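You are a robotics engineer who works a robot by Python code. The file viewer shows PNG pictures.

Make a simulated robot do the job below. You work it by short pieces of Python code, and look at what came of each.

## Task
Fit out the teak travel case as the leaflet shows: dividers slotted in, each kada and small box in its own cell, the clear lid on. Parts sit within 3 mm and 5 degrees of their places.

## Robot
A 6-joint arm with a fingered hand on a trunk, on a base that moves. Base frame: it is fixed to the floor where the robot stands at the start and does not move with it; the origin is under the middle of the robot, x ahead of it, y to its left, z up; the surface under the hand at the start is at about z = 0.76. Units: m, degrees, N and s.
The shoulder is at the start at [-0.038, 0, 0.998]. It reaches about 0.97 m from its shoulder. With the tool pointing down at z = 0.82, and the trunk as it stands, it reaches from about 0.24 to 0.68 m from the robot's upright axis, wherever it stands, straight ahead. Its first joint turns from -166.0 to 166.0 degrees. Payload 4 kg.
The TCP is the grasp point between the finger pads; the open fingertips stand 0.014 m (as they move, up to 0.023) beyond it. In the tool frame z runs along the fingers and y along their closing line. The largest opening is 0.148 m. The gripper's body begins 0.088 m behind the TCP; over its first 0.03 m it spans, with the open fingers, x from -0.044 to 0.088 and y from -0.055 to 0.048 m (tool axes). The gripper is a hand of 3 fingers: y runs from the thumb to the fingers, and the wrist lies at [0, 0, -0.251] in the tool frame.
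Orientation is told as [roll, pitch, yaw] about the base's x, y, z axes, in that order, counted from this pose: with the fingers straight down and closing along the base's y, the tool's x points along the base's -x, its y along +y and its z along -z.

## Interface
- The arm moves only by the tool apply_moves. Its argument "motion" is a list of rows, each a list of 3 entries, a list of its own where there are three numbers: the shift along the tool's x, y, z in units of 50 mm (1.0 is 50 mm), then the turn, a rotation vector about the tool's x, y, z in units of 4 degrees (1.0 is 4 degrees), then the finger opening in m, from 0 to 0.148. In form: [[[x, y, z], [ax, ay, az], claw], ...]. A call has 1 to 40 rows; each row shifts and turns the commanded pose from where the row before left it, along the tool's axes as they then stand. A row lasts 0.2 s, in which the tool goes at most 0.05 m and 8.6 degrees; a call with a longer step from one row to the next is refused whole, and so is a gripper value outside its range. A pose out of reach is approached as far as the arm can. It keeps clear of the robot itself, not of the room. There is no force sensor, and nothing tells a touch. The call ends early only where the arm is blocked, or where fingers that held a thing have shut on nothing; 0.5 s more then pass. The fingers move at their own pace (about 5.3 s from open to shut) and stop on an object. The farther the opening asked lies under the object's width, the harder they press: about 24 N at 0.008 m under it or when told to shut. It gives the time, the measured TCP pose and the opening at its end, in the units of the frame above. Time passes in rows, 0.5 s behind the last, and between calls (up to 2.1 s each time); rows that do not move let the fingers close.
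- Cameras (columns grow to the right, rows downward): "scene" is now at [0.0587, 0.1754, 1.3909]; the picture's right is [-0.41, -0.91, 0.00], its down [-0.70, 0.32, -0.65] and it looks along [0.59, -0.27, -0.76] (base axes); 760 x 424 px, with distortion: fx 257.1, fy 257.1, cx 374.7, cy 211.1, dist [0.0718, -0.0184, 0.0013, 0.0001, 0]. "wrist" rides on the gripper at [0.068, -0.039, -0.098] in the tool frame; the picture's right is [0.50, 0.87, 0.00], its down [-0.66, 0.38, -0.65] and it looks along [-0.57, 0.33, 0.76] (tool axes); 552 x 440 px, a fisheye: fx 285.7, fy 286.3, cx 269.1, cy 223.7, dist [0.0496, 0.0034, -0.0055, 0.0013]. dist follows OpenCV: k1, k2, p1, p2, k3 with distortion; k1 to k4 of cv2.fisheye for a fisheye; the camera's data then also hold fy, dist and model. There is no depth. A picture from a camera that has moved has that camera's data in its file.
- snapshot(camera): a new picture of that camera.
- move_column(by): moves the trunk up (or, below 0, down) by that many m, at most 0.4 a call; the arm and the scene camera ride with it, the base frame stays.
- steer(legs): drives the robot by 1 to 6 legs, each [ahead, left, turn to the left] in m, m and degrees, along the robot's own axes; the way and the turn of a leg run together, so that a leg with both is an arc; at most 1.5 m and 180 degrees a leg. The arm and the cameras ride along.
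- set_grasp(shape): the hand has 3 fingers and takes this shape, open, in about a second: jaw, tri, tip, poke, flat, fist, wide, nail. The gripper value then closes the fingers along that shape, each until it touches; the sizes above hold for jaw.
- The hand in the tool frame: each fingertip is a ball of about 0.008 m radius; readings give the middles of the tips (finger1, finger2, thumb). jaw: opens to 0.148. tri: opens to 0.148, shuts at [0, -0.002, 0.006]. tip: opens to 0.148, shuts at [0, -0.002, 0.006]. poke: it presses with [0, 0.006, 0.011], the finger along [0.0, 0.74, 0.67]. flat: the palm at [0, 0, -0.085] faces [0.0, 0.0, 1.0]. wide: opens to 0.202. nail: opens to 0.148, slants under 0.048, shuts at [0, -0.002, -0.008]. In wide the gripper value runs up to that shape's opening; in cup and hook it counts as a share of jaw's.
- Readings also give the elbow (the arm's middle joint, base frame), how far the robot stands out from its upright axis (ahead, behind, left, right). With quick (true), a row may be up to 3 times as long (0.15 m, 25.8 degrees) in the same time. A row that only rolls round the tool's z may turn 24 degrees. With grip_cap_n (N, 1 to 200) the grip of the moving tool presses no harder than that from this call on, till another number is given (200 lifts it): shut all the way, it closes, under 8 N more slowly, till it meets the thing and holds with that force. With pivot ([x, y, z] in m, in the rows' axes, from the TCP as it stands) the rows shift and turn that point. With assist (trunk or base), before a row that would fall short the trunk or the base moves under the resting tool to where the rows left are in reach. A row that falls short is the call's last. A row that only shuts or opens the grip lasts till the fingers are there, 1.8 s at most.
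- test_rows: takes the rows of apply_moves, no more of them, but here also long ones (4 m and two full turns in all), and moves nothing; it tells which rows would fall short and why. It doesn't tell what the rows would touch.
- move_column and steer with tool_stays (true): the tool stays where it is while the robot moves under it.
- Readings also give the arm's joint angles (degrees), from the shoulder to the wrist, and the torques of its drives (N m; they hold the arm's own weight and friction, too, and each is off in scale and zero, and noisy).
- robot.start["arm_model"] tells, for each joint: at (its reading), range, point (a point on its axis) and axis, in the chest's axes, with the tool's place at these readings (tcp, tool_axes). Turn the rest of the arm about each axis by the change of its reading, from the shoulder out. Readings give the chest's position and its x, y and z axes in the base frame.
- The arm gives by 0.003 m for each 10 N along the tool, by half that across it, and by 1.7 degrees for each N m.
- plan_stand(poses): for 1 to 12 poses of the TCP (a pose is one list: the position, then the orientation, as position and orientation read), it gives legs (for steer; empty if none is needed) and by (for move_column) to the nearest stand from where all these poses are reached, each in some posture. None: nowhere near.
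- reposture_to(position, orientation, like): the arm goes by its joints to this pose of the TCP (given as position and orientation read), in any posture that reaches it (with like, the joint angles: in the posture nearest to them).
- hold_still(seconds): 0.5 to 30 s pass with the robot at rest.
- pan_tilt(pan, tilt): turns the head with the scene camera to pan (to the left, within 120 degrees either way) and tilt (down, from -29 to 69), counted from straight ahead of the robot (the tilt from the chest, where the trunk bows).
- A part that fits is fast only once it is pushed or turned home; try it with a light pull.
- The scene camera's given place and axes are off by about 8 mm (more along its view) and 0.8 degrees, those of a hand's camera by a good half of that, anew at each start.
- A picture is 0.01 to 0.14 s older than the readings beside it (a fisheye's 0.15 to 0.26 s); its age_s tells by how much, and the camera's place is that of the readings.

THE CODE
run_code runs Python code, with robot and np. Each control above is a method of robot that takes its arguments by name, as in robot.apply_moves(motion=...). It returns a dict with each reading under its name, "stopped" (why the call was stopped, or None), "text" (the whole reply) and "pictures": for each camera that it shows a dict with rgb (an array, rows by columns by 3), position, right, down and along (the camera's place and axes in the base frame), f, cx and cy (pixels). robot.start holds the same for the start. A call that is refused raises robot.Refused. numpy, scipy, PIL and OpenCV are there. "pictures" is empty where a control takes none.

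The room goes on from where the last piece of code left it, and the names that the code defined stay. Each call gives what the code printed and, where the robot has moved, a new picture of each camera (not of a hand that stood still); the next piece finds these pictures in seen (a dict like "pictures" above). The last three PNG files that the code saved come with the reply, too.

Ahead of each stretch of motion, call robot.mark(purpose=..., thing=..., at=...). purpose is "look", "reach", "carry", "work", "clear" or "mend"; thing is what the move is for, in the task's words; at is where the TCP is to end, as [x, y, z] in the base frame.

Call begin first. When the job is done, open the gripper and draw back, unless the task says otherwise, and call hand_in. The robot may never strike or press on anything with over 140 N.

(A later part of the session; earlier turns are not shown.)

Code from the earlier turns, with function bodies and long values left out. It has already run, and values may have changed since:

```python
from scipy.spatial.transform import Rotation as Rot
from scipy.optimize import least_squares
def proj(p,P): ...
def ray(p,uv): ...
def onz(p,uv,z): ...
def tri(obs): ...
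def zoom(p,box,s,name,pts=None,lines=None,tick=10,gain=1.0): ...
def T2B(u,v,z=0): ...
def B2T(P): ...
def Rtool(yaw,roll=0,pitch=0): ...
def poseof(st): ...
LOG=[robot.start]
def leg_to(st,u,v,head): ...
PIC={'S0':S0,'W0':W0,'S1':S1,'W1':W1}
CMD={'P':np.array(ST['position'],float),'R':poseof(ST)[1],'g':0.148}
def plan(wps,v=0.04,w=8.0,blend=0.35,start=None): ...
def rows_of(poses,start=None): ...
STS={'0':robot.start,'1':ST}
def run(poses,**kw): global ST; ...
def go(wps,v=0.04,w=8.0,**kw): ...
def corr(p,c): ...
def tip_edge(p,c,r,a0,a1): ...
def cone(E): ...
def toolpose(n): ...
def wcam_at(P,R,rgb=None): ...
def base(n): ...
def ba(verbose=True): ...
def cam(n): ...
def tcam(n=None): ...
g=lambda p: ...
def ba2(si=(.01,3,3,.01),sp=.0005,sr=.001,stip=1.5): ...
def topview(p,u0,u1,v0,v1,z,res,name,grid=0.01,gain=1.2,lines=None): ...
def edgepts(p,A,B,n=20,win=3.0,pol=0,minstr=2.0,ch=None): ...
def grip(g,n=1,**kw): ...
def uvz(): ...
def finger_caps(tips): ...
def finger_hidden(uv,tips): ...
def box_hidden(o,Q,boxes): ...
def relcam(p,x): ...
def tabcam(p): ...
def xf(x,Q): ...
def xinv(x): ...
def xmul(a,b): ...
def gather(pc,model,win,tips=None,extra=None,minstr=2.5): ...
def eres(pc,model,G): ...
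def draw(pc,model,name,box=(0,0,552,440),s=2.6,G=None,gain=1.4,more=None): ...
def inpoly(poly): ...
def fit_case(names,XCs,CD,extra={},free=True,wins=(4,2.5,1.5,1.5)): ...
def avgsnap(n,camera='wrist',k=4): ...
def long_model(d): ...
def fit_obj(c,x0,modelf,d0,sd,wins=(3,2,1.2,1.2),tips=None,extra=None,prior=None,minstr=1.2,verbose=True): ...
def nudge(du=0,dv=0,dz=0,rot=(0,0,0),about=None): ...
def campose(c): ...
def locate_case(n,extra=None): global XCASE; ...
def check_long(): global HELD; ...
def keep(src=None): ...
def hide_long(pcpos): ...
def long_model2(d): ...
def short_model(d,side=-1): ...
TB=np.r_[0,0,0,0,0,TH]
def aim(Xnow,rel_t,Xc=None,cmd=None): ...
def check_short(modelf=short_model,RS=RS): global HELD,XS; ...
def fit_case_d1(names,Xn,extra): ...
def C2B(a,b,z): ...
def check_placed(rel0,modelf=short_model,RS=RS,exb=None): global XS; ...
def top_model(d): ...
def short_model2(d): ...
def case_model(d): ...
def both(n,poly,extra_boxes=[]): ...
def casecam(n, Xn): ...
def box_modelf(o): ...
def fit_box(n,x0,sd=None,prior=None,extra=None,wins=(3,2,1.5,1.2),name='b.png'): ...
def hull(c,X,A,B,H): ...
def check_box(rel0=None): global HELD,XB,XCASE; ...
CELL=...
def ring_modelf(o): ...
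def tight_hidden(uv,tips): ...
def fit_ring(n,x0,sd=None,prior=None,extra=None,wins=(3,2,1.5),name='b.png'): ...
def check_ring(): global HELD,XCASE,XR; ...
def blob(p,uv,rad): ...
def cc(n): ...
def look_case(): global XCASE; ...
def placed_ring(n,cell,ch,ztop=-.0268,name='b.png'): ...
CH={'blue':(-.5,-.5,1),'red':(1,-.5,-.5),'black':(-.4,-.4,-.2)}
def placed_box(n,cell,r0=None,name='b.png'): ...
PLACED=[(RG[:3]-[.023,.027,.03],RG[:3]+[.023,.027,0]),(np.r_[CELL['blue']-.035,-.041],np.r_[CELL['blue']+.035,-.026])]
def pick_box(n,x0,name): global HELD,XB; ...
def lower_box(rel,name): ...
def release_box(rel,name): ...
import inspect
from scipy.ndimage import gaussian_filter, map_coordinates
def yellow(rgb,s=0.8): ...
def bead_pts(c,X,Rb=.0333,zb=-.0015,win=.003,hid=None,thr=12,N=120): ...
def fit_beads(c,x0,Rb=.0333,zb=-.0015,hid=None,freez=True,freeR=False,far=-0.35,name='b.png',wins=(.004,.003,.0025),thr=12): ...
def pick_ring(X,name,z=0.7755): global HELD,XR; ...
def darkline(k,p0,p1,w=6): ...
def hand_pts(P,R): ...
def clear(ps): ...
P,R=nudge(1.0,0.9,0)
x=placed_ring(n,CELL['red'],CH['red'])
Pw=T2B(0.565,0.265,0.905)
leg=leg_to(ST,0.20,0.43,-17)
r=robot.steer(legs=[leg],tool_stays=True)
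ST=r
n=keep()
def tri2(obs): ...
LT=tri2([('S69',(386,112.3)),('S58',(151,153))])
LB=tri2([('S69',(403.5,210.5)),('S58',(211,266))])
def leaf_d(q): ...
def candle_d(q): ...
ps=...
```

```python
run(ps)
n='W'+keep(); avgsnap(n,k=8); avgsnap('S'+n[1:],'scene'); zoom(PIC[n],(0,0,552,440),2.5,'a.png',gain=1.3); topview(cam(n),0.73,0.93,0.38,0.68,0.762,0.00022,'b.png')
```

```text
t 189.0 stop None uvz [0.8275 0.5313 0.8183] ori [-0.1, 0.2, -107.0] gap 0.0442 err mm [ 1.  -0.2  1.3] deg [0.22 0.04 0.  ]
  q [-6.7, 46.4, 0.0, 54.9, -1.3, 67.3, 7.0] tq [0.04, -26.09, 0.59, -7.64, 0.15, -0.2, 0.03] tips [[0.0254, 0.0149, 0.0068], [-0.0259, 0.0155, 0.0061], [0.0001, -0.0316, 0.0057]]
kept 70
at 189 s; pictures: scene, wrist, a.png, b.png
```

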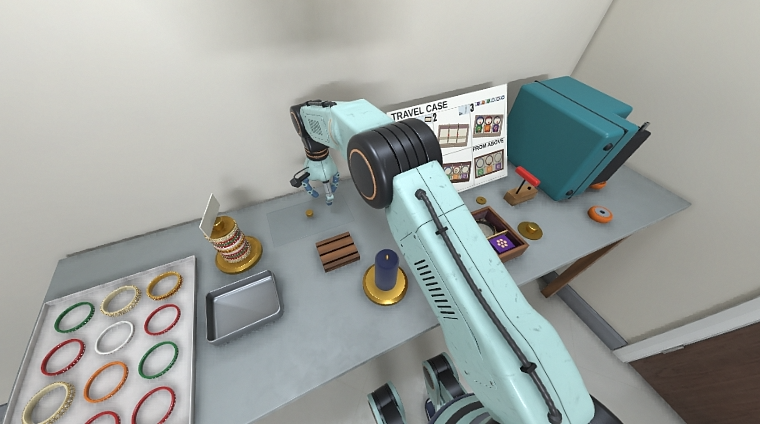

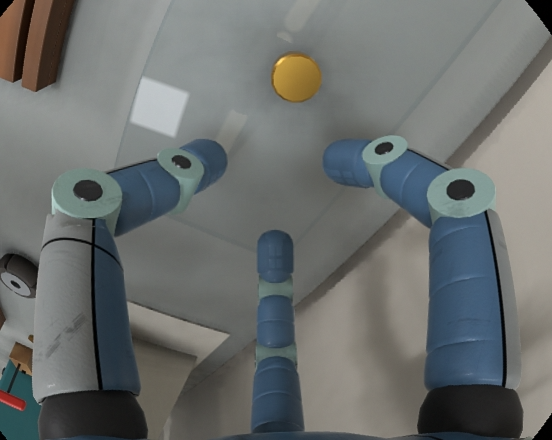

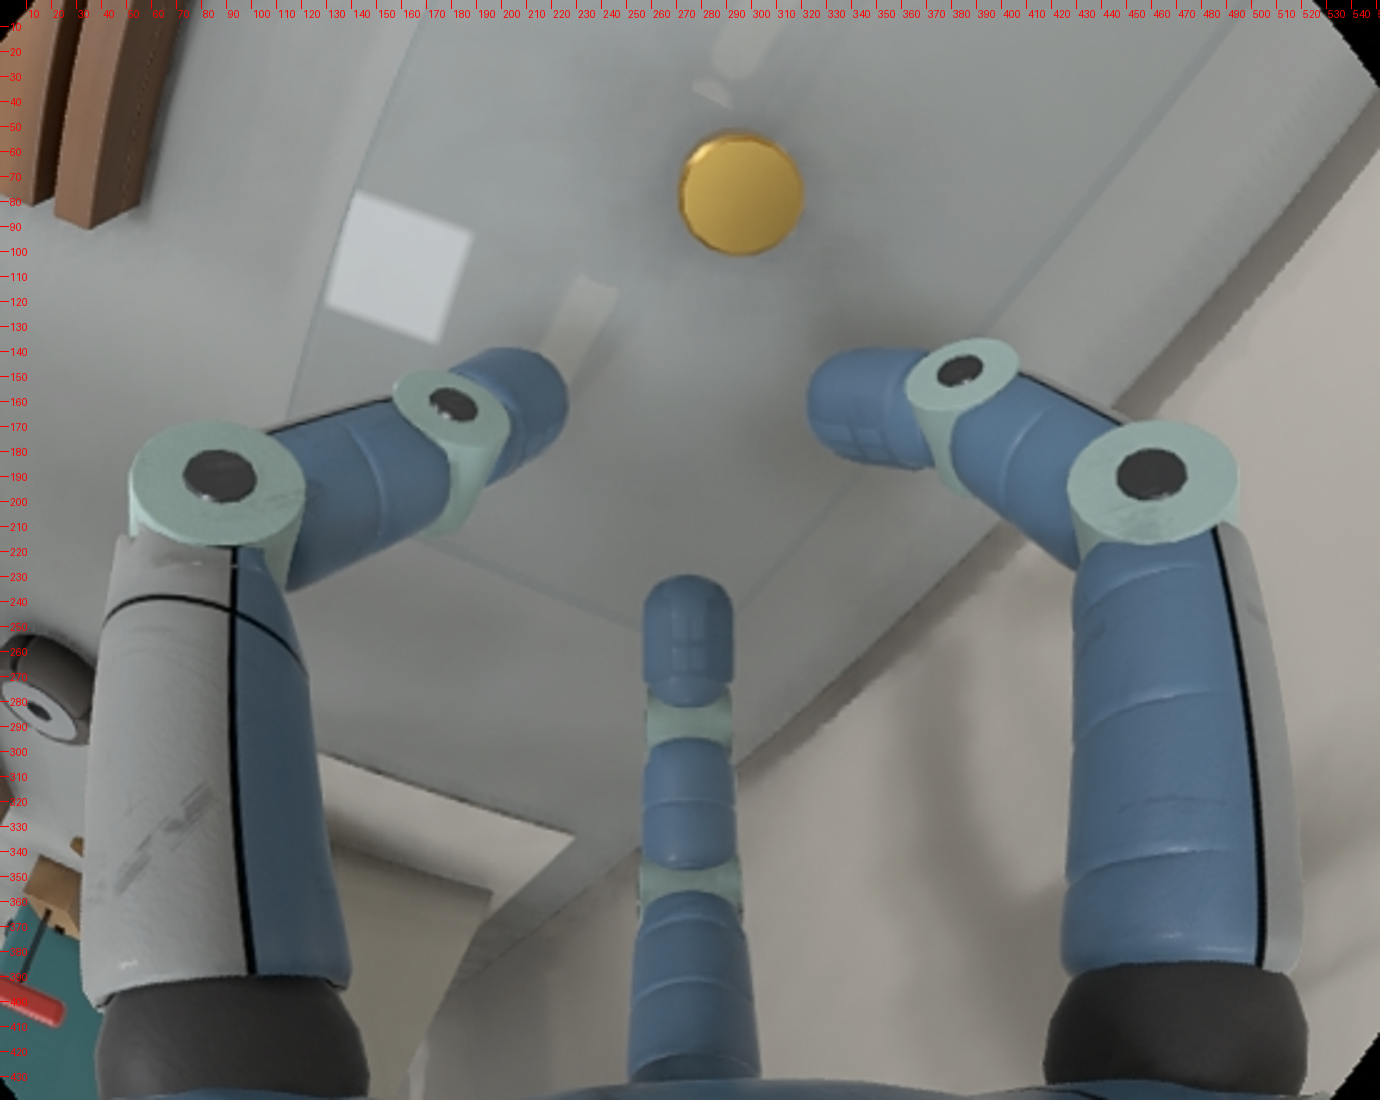

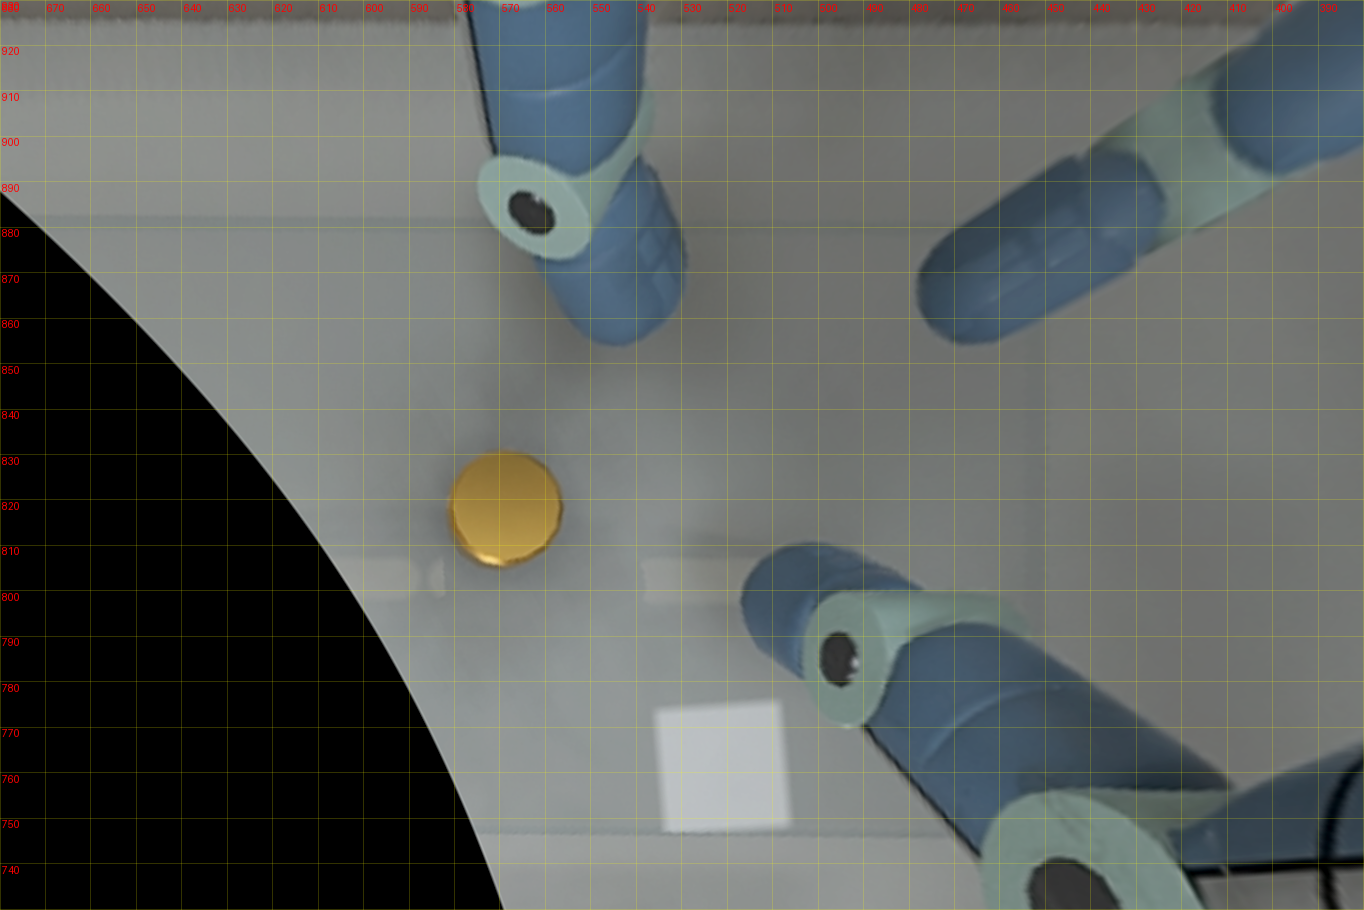

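```python
n='W'+keep(); avgsnap(n,k=8); avgsnap('S'+n[1:],'scene',k=8); print(STS[n[1:]]['time_s'])
from PIL import Image
d=np.clip(128+3*(PIC['S'+n[1:]]['rgb'].astype(float)-PIC['S69']['rgb']),0,255).astype(np.uint8); Image.fromarray(d).resize((1520,848)).save('a.png')
topview(cam('S'+n[1:]),0.66,0.96,0.36,0.76,0.762,0.00035,'b.png'); topview(cam(n),0.784,0.844,0.543,0.603,0.784,0.00007,'c.png')
```

```text
kept 71
189.0
at 189 s; pictures: a.png, b.png, c.png
```

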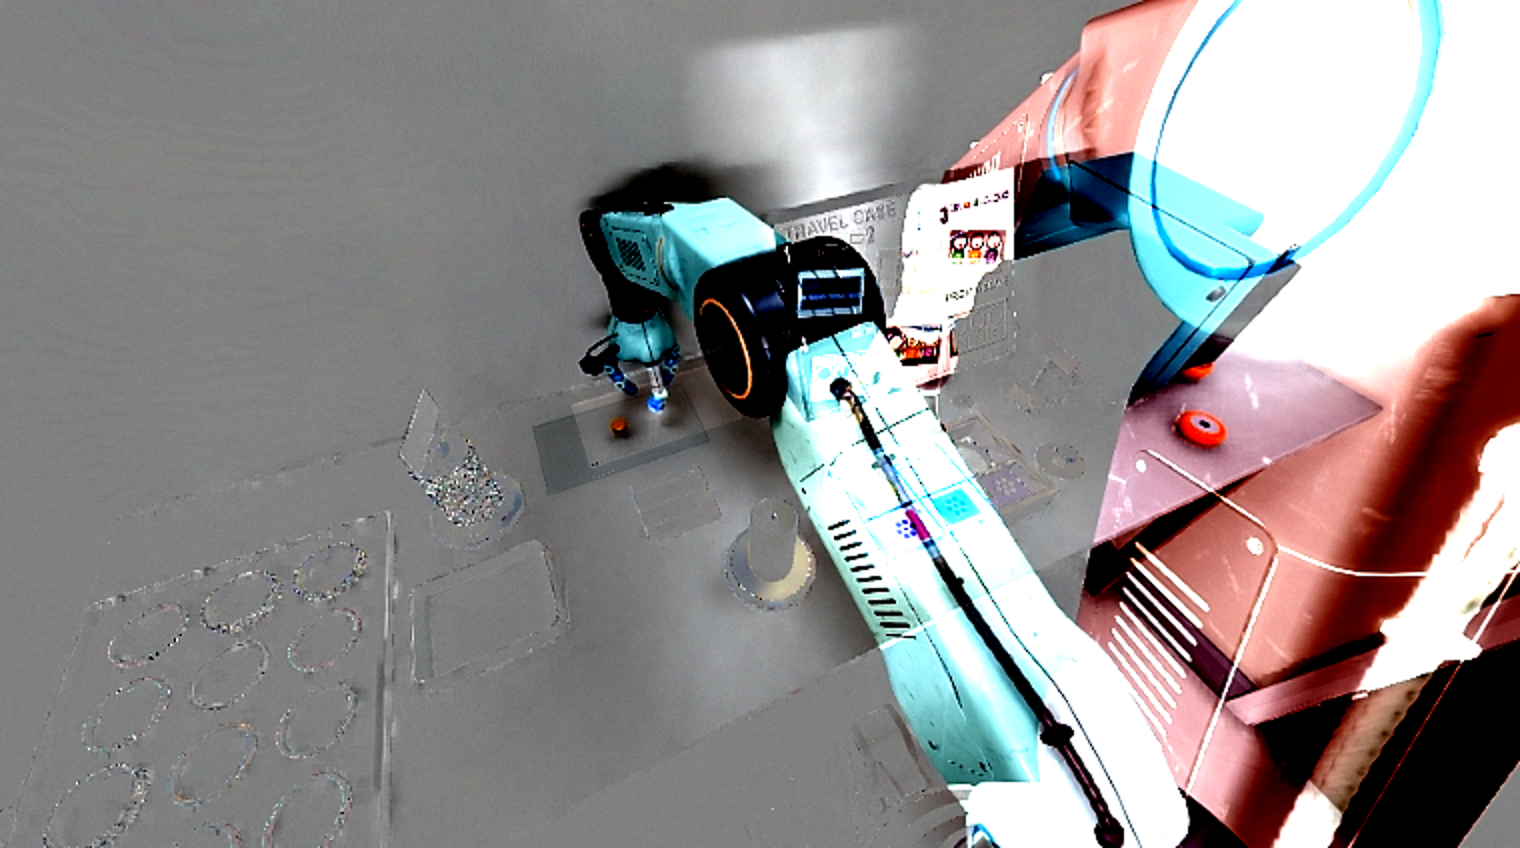

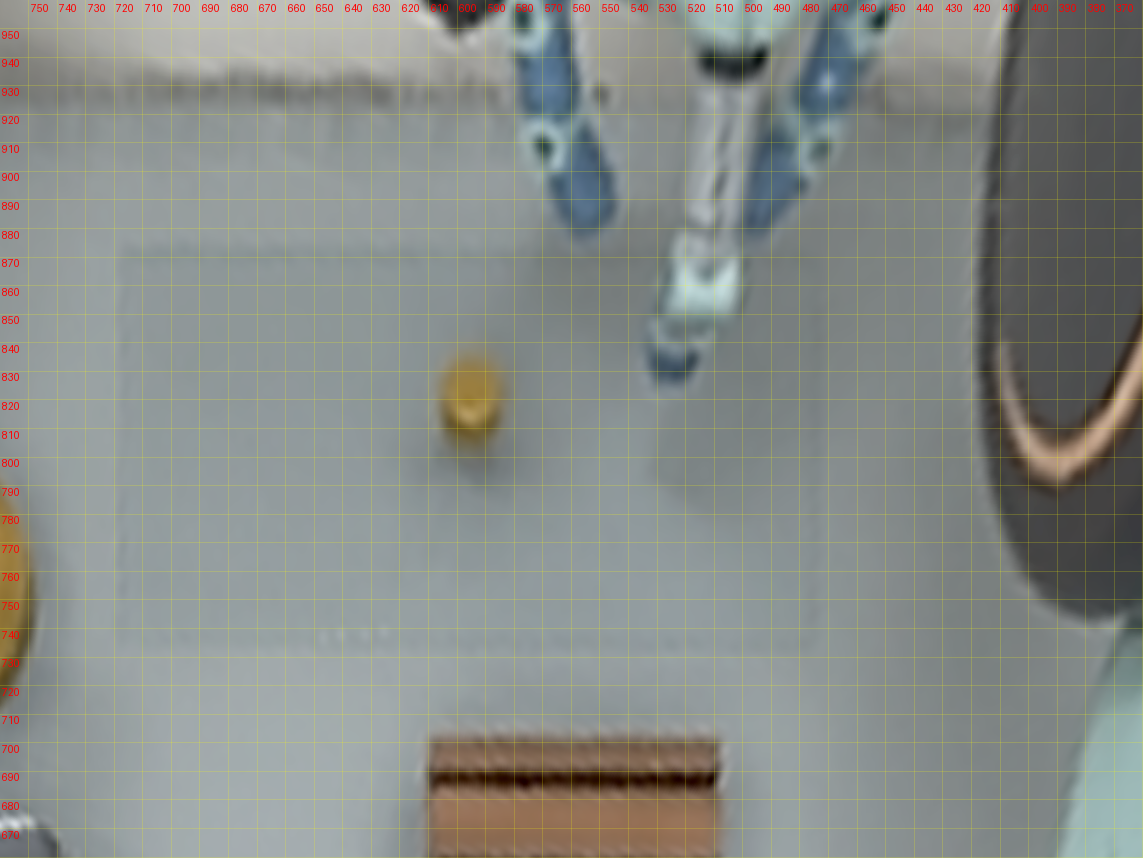

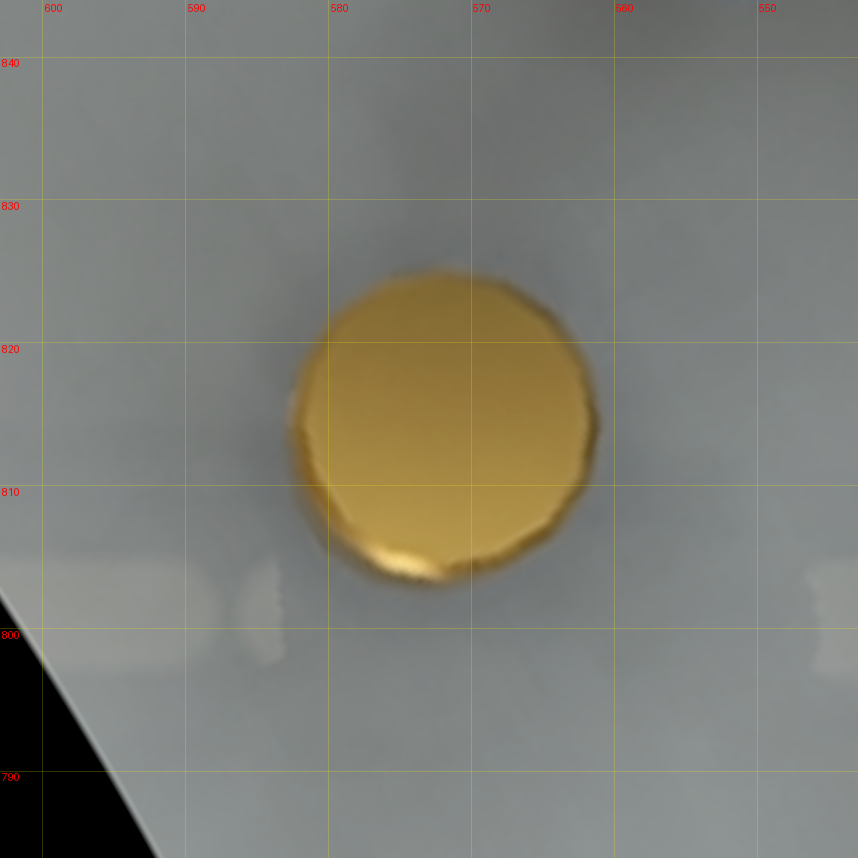

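```python
r=robot.hold_still(seconds=1.0); ST=r; LOG.append(r); print(r['time_s'],uvz())
n='W'+keep(); avgsnap(n,k=8); avgsnap('S'+n[1:],'scene',k=8); print(PIC[n]['age_s'],PIC['S'+n[1:]]['age_s'])
topview(cam('S'+n[1:]),0.64,0.94,0.44,0.84,0.762,0.00035,'b.png'); topview(cam(n),0.64,0.94,0.44,0.84,0.762,0.00035,'c.png')
```

```text
190.0 [0.8265 0.5315 0.817 ]
kept 72
0.203 0.032
at 190 s; pictures: scene, wrist, b.png, c.png
```

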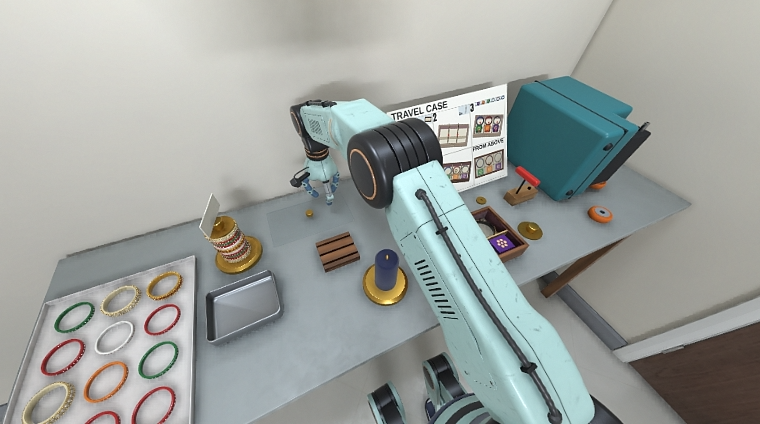

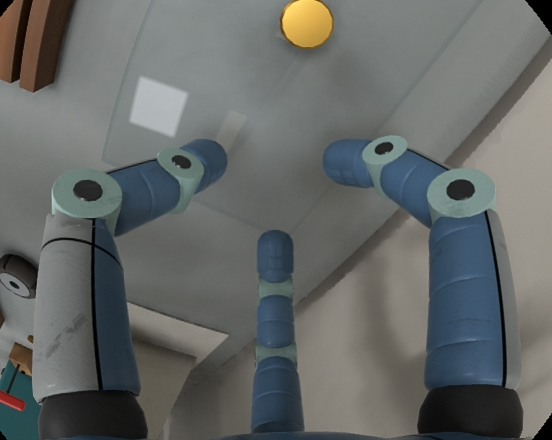

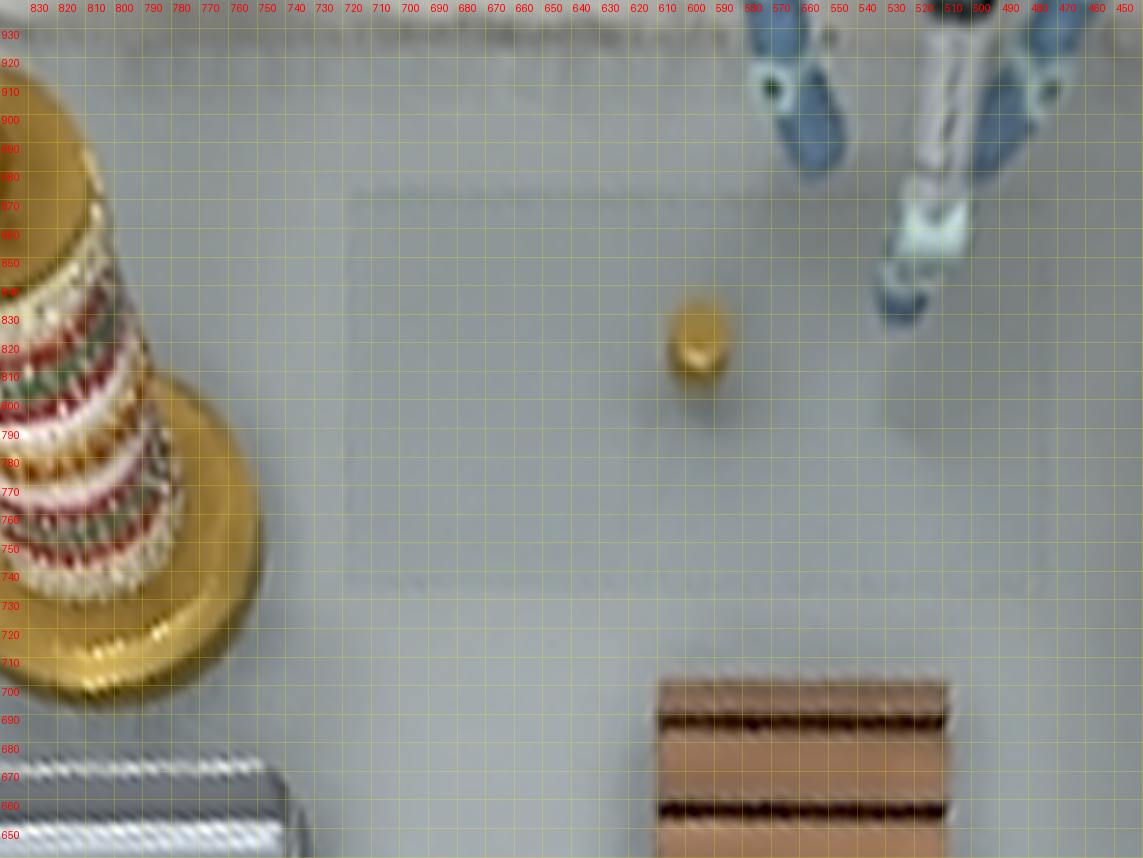

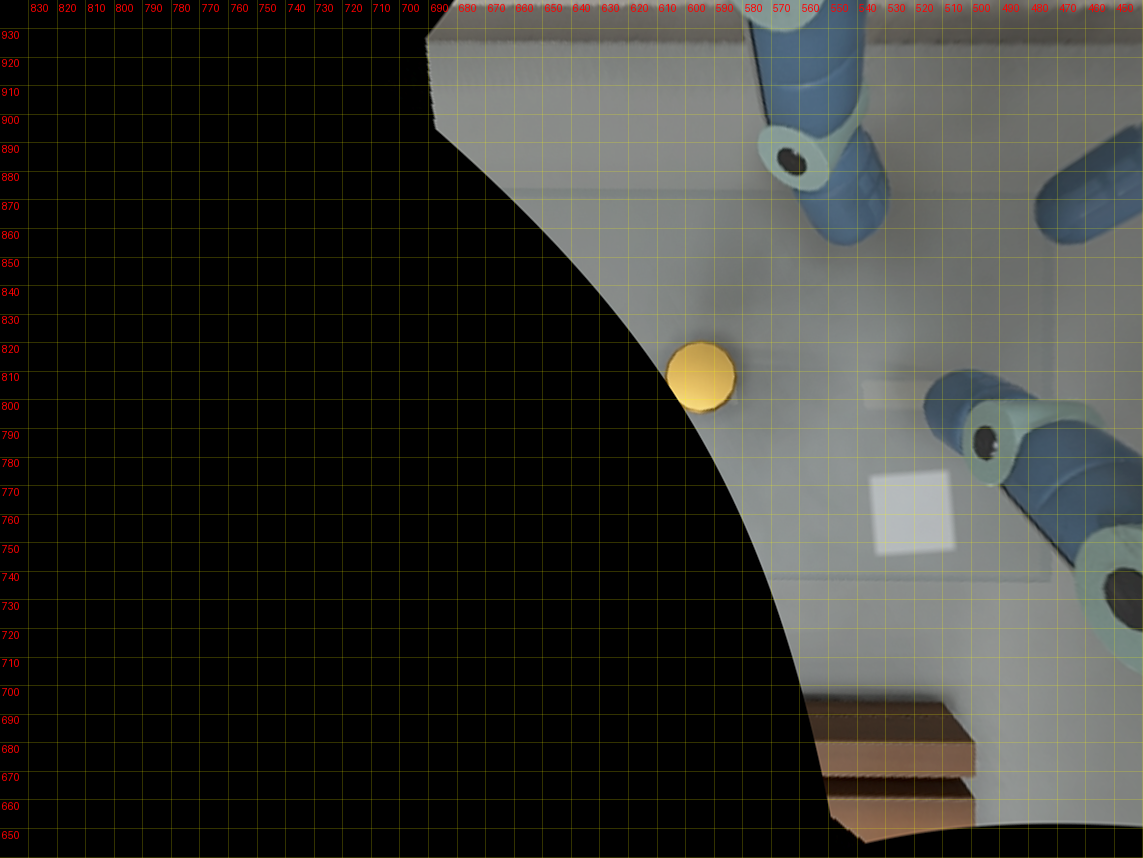

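```python
robot.mark(purpose='reach',thing='clear lid',at=T2B(0.8045,0.5955,0.785).tolist())
go([(T2B(0.8055,0.592,0.816),None,0.040,0.025),(T2B(0.8045,0.5955,0.811),None,0.040,0.005)])
n='W'+keep(); avgsnap(n,k=8); avgsnap('S'+n[1:],'scene',k=8)
zoom(PIC[n],(220,100,330,210),9,'a.png'); zoom(PIC['S'+n[1:]],(285,185,335,235),18,'c.png'); topview(cam(n),0.71,0.90,0.45,0.74,0.762,0.00022,'b.png')
```

```text
t 191.5 stop None uvz [0.8048 0.5964 0.8134] ori [0.0, 0.2, -107.0] gap 0.039 err mm [0.3 0.9 2.4] deg [ 0.19 -0.06 -0.  ]
  q [-12.9, 44.5, 0.0, 60.2, -2.6, 64.1, 13.6] tq [-0.09, -24.86, 0.61, -8.51, 0.26, -0.09, -0.03] tips [[0.0238, 0.0142, 0.0059], [-0.0239, 0.014, 0.0057], [-0.0001, -0.0273, 0.0068]]
kept 73
at 192 s; pictures: scene, wrist, a.png, c.png, b.png
```

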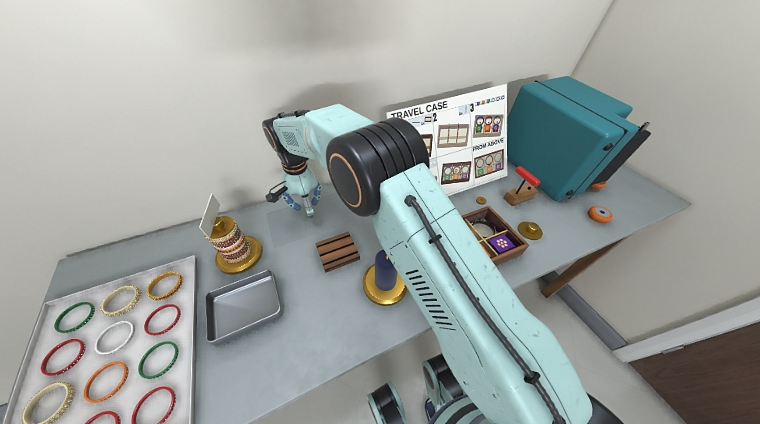

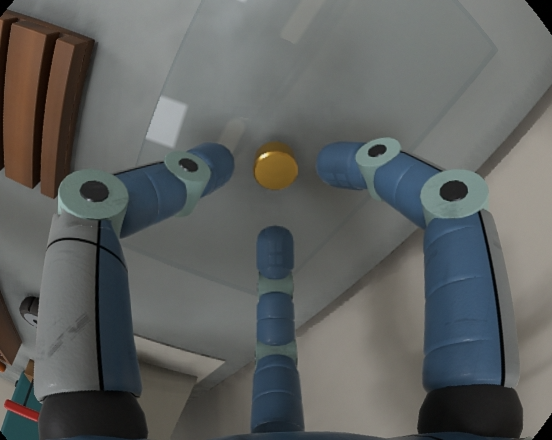

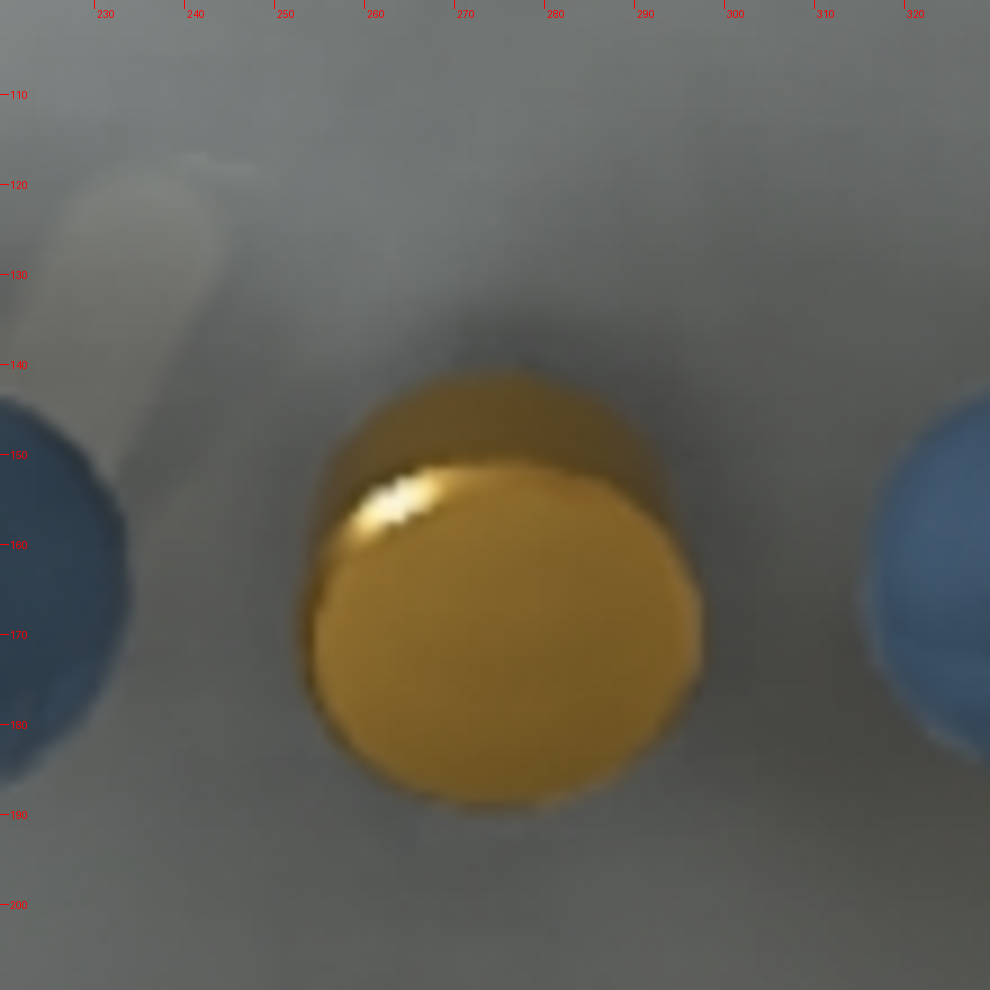

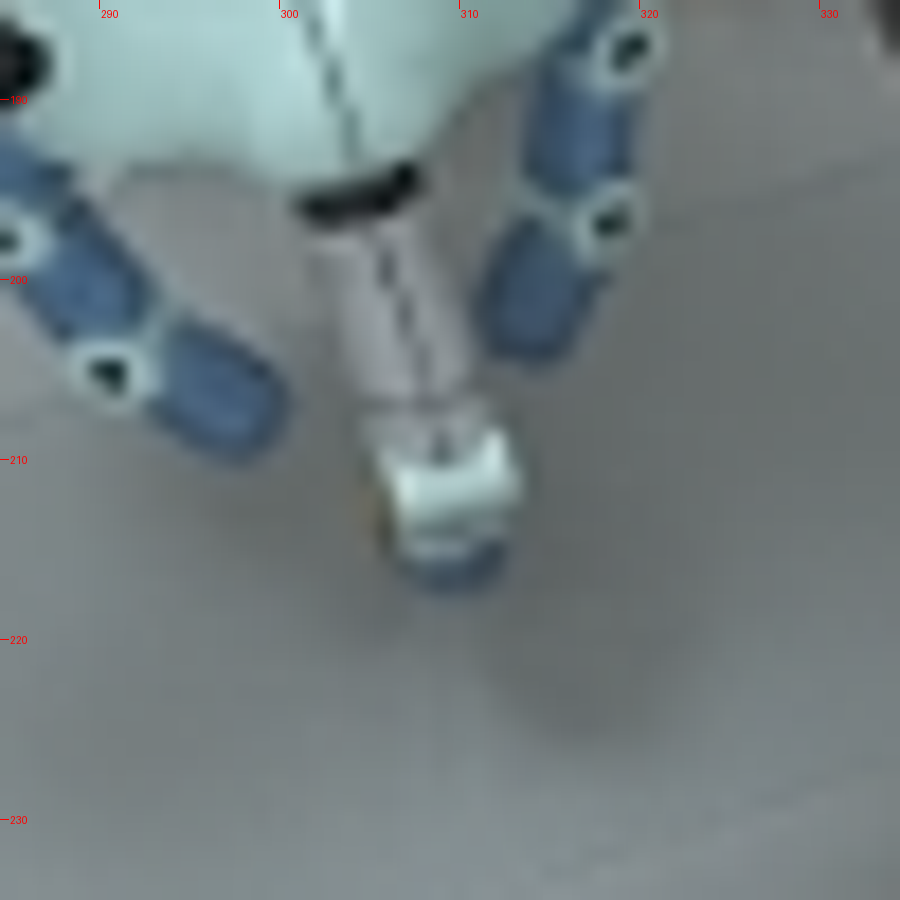

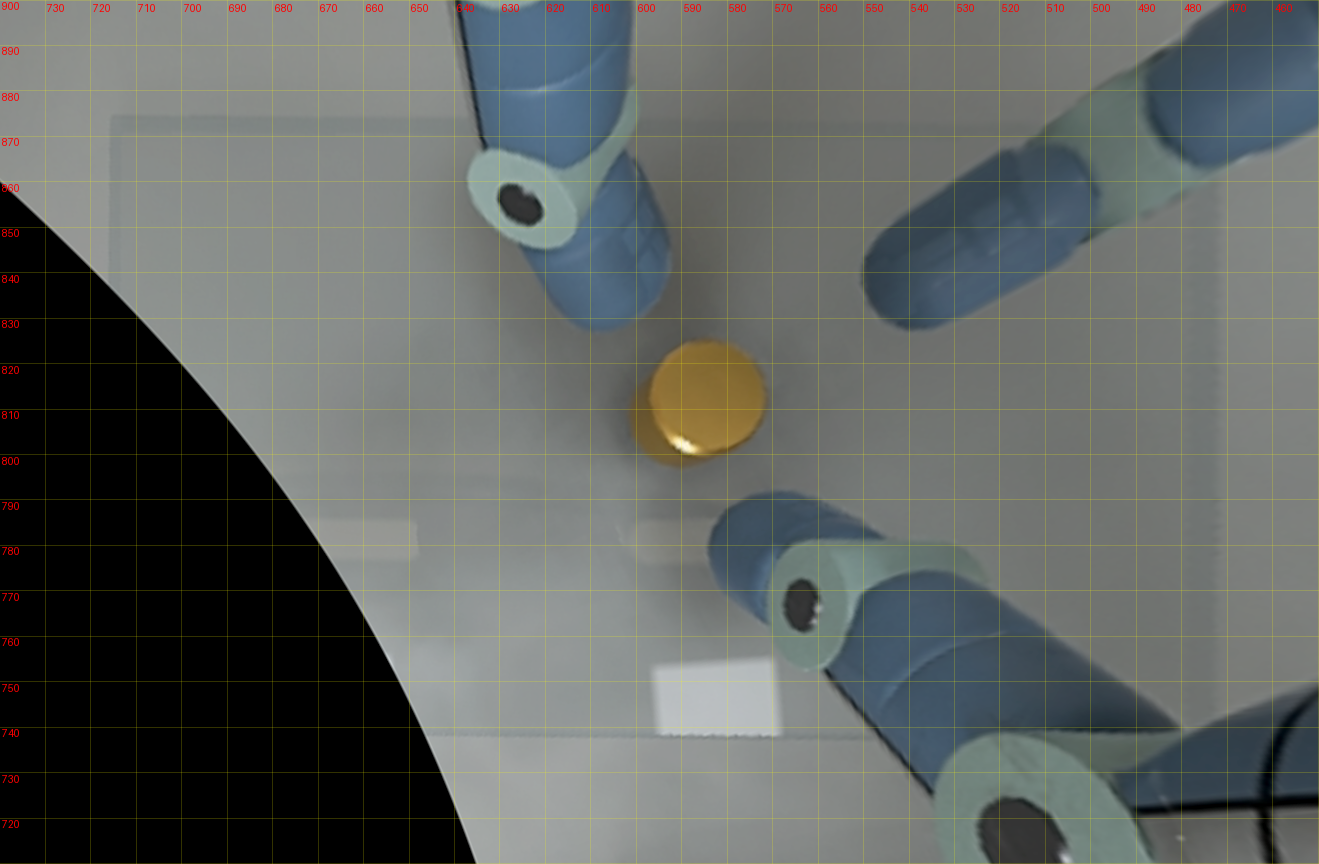

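```python
KT=tri2([('W72',(306.5,23)),('W73',(275.5,170.5))]); print('knob top',KT)
def lid_meas(c,X,D,tips,win=.003,seg=.016,hid=None,sgn=1):
    im=gaussian_filter(c['rgb'].astype(float)@np.array([.6,.3,.1]),.6); out=[]; os_=np.arange(-win,win+1e-9,.0001)
    for ax,sg in((0,1),(0,-1),(1,1),(1,-1)):
        L=D[1-ax]; k=int(2*L/seg)
        for t in (np.arange(k)+.5)/k*2*(L-.003)-(L-.003):
            ts=t+np.linspace(-seg/2,seg/2,15); Q=np.zeros((len(os_),len(ts),3)); Q[...,ax]=sg*(D[ax]+os_)[:,None]; Q[...,1-ax]=ts[None]
            W=xf(X,Q.reshape(-1,3)); uv=proj(c,W)
            if (uv<3).any() or (uv>[548,425]).any() or (np.hypot(uv[:,0]-269,uv[:,1]-224)>322).any(): continue
            if tight_hidden(uv[::7],tips).any() or (hid is not None and hid(W[::7],uv[::7]).any()): continue
            p=map_coordinates(im,[uv[:,1],uv[:,0]],order=1).reshape(len(os_),-1).mean(1); g=gaussian_filter(np.gradient(p),2)*sgn; i=g.argmax()
            if i<3 or i>len(g)-4: continue
            q=np.zeros(3); q[ax]=sg*(D[ax]+os_[i]); q[1-ax]=t; out.append((ax,sg,t,proj(c,xf(X,q)),g[i]*10))
    return out
def lid_res(c,X,D,M):
    cr=relcam(c,X); return np.array([(m[1]*onz(cr,m[3],0)[m[0]]-D[m[0]])*1000 for m in M])
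def lid_draw(c,X,D,M=(),name='b.png',s=2.6,extra=()):
    from PIL import ImageDraw
    im=Image.fromarray(c['rgb']).resize((int(552*s),int(440*s)),Image.BICUBIC); d=ImageDraw.Draw(im); T=lambda p:((p[0]+.5)*s,(p[1]+.5)*s)
    for XX,DD,col in ((X,D,'lime'),)+tuple(extra):
        for ax,sg in((0,1),(0,-1),(1,1),(1,-1)):
            for t in np.arange(-DD[1-ax],DD[1-ax],.004):
                q=np.zeros(3); q[ax]=sg*DD[ax]; q[1-ax]=t; x,y=T(proj(c,xf(XX,q))); d.ellipse((x-.7,y-.7,x+.7,y+.7),fill=col)
    for m in M: x,y=T(m[3]); d.ellipse((x-1.8,y-1.8,x+1.8,y+1.8),fill='red')
    im.save(name)
cs={k:tabcam(cam(k)) for k in('W72','W73')}
p=np.r_[0.8055,0.594,0.762,np.radians(-.5),.068,.1218]
for win in(.003,.002):
    Ms={k:lid_meas(cs[k],np.r_[p[:3],0,0,p[3]],p[4:],STS[k[1:]]['fingertips'],win) for k in cs}
    s=least_squares(lambda p:np.concatenate([lid_res(cs[k],np.r_[p[:3],0,0,p[3]],p[4:],Ms[k]) for k in cs]),p,x_scale=1e-3,loss='cauchy',f_scale=.3); p=s.x
    print(p[:3]*1000,np.degrees(p[3]),p[4:]*2000,len(s.fun),np.median(np.abs(s.fun)))
k='W73'; q=np.r_[p[:2],0,0,p[3],p[4:]]
s=least_squares(lambda q:lid_res(cs[k],np.r_[q[:2],.762,q[2:5]],q[5:],Ms[k]),q,x_scale=1e-3,loss='cauchy',f_scale=.3); q=s.x; print(q[:2]*1000,np.degrees(q[2:5]),q[5:]*2000,len(s.fun),np.median(np.abs(s.fun)))
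lid_draw(cs[k],np.r_[q[:2],.762,q[2:5]],q[5:],Ms[k])
```

```text
knob top [0.8063 0.594  0.7816]
[805.7865 593.9371 761.0044] -0.5964923017422682 [137.3248 246.1941] 28 0.0587630326094879
[805.7696 593.9491 761.0652] -0.5780796533886038 [137.3148 246.0796] 29 0.0862943778651426
[805.9028 595.4666] [-0.4509  0.5447 -0.8963] [136.6793 244.2006] 16 0.05568633269775747
at 192 s; pictures: b.png
```

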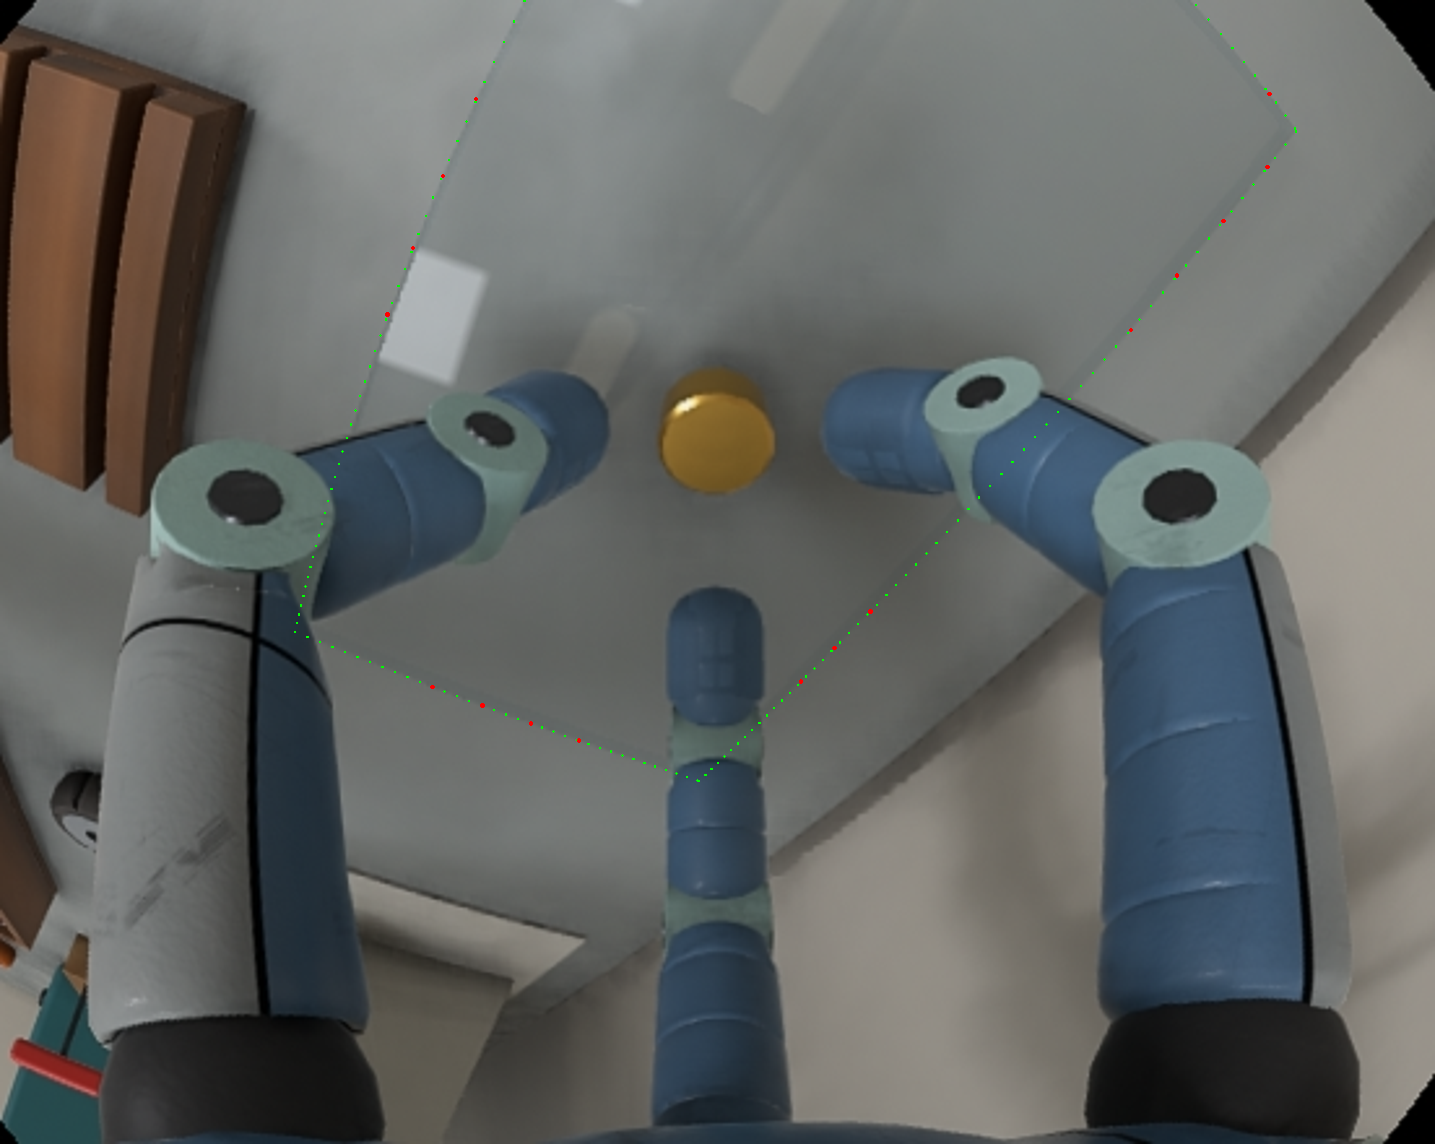

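```python
LD=np.array([.06835,.1222])
P=T2B(0.805,0.595,0.780); R=Rtool(-107.4)
ps=plan([(P+[0,0,.016],R,0.040,0.012),(P,R,0.040,0.008)])
run(ps+[(P,R,0.040),(P,R,0.014),(P,R,0.014)],grip_cap_n=15)
n0='W'+keep(); avgsnap(n0,k=6)
robot.mark(purpose='carry',thing='clear lid',at=C2B(0,0,15).tolist())
go([(P+[0,0,0.020],None,None,0.007)])
n='W'+keep(); avgsnap(n,k=8); zoom(PIC[n],(190,110,360,280),6,'a.png')
```

```text
t 194.1 stop None uvz [0.8053 0.5962 0.7809] ori [0.1, 0.1, -107.5] gap 0.0198 err mm [0.3 1.2 0.9] deg [ 0.07 -0.13 -0.1 ]
  q [-12.7, 46.8, 0.0, 61.1, -2.6, 60.9, 14.1] tq [-0.79, -25.72, 0.64, -8.5, 0.27, -0.1, 0.0] tips [[0.0141, 0.0082, 0.0051], [-0.0152, 0.0076, 0.0061], [0.0002, -0.0165, 0.0047]]
kept 74
t 195.4 stop None uvz [0.8065 0.5947 0.8   ] ori [0.1, 0.1, -107.4] gap 0.02 err mm [ 1.5 -0.3 -0. ] deg [ 0.07 -0.13 -0.  ]
  q [-12.6, 45.6, 0.0, 60.0, -2.6, 63.3, 13.9] tq [-0.18, -26.31, 0.28, -8.98, 0.18, -0.05, 0.02] tips [[0.0141, 0.0082, 0.0051], [-0.0152, 0.0076, 0.0061], [0.0002, -0.0165, 0.0047]]
kept 75
at 195 s; pictures: scene, wrist, a.png
```

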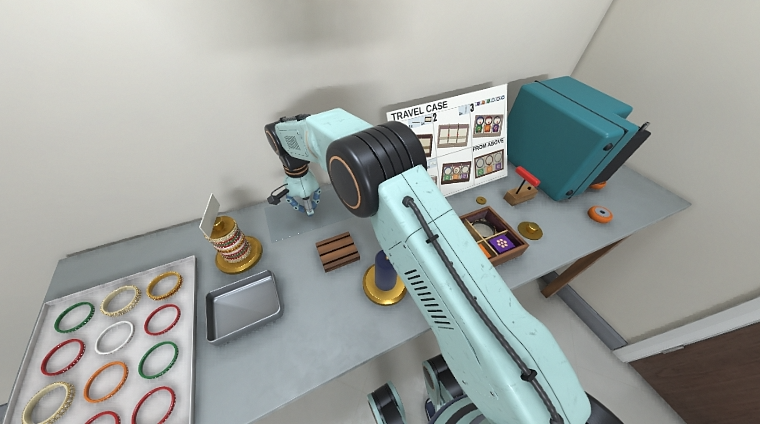

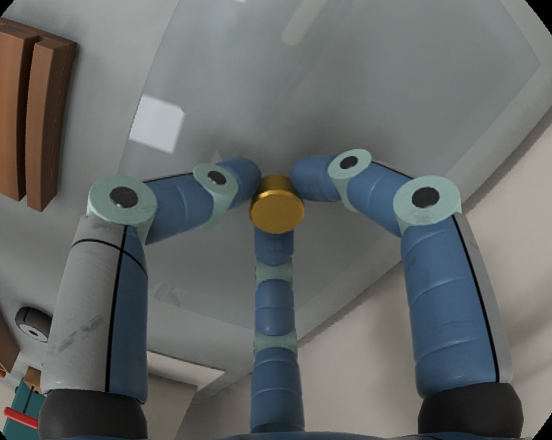

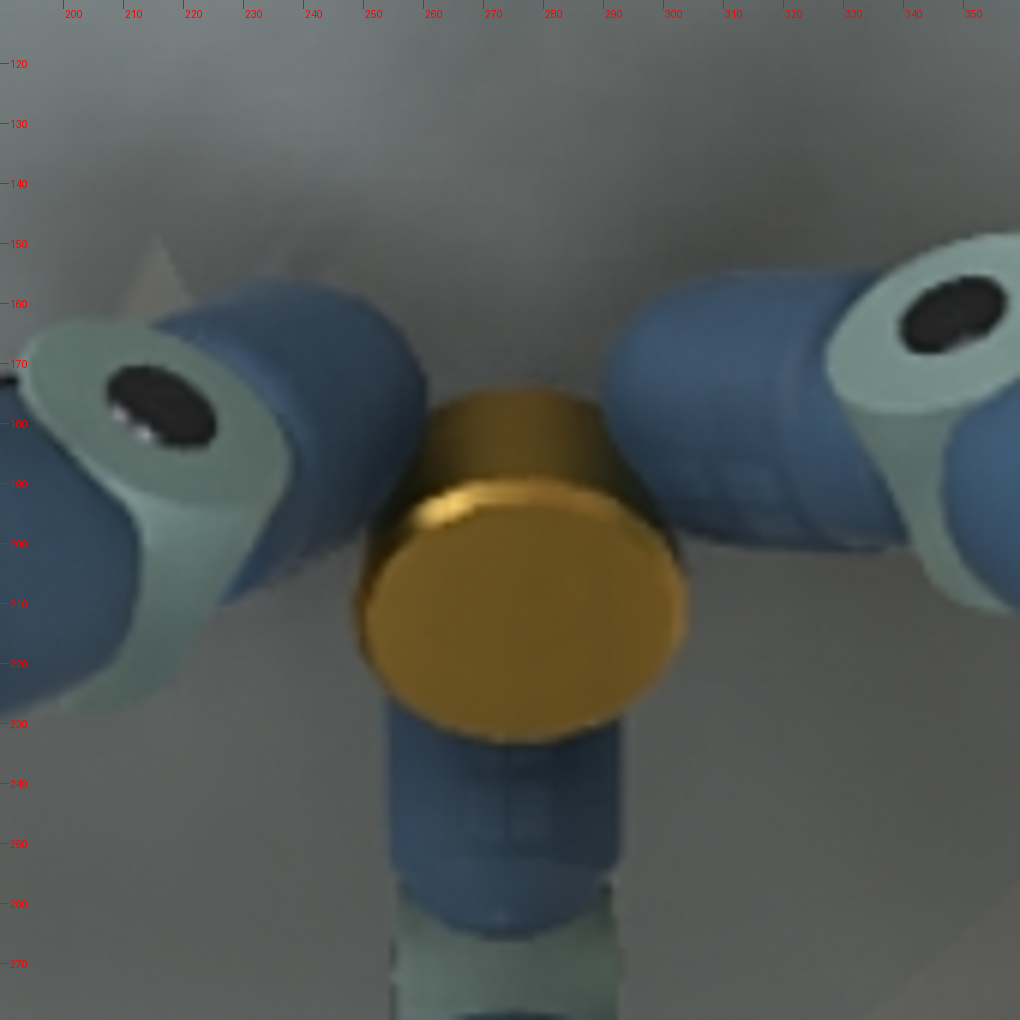

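```python
def fit_lid(n,x0,kuv,wins=(.005,.003,.002),hid=None,name='b.png',seg=.012):
    c=tabcam(cam(n)); X=np.array(x0,float)
    for win in wins:
        M=lid_meas(c,X,LD,STS[n[1:]]['fingertips'],win,seg=seg,hid=hid)
        s=least_squares(lambda X:np.r_[lid_res(c,X,LD,M),(proj(c,xf(X,np.array([0,0,.0200])))-kuv)*.3],X,x_scale=1e-3,loss='cauchy',f_scale=.3); X=s.x
    J=s.jac; sd=np.sqrt(np.diag(np.linalg.inv(J.T@J)))*.1
    print('lid',(X[:3]*1000).round(2),np.degrees(X[3:]).round(2),'sd',(sd[:3]*1000).round(2),np.degrees(sd[3:]).round(2),len(M),'med',np.median(np.abs(s.fun)).round(3),'knob px',(s.fun[-2:]/.3).round(2))
    lid_draw(c,X,LD,M,name); return X
fit_lid('W73',np.r_[.8059,.595,.762,0,0,-.012],np.array([275.5,170.7]),name='c.png')
KUV=np.array([276.3,212.7])
for k in ('W74','W75'):
    tP,tR=toolpose(k[1:]); XL=fit_lid(k,np.r_[B2T(tP+tR@[-.0008,.001,.0185]),0,0,-.012],KUV)
    print(' in tool',tR.T@(T2B(*XL[:3])-tP)*1000, np.degrees(Rot.from_matrix(Rtool(-107).T@Rot.from_rotvec(xmul(TB,XL)[3:]).as_matrix()@Rot.from_rotvec(TB[3:]).as_matrix().T@Rtool(-107)@tR.T@Rtool(-107)).as_rotvec()))
HELD=xmul(xinv(campose(tabcam(cam('W75')))),XL)
```

```text
lid [805.93 594.96 761.97] [-0.26  0.56 -0.76] sd [0.05 0.14 0.06] [0.06 0.08 0.05] 25 med 0.092 knob px [ 0.09 -1.61]
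lid [805.12 594.14 762.64] [-0.23  0.34 -0.73] sd [0.09 0.27 0.1 ] [0.07 0.14 0.07] 20 med 0.077 knob px [-0.06 -2.47]
 in tool [-1.419   1.3929 18.1195] [ 0.403  -0.4109  0.2573]
lid [807.24 593.99 782.29] [-0.46 -0.   -1.4 ] sd [0.08 0.25 0.09] [0.07 0.12 0.07] 19 med 0.036 knob px [ 0.09 -3.75]
 in tool [-0.9134  1.2317 18.1164] [ 0.0662 -0.6425  0.9719]
at 195 s; pictures: c.png, b.png
```

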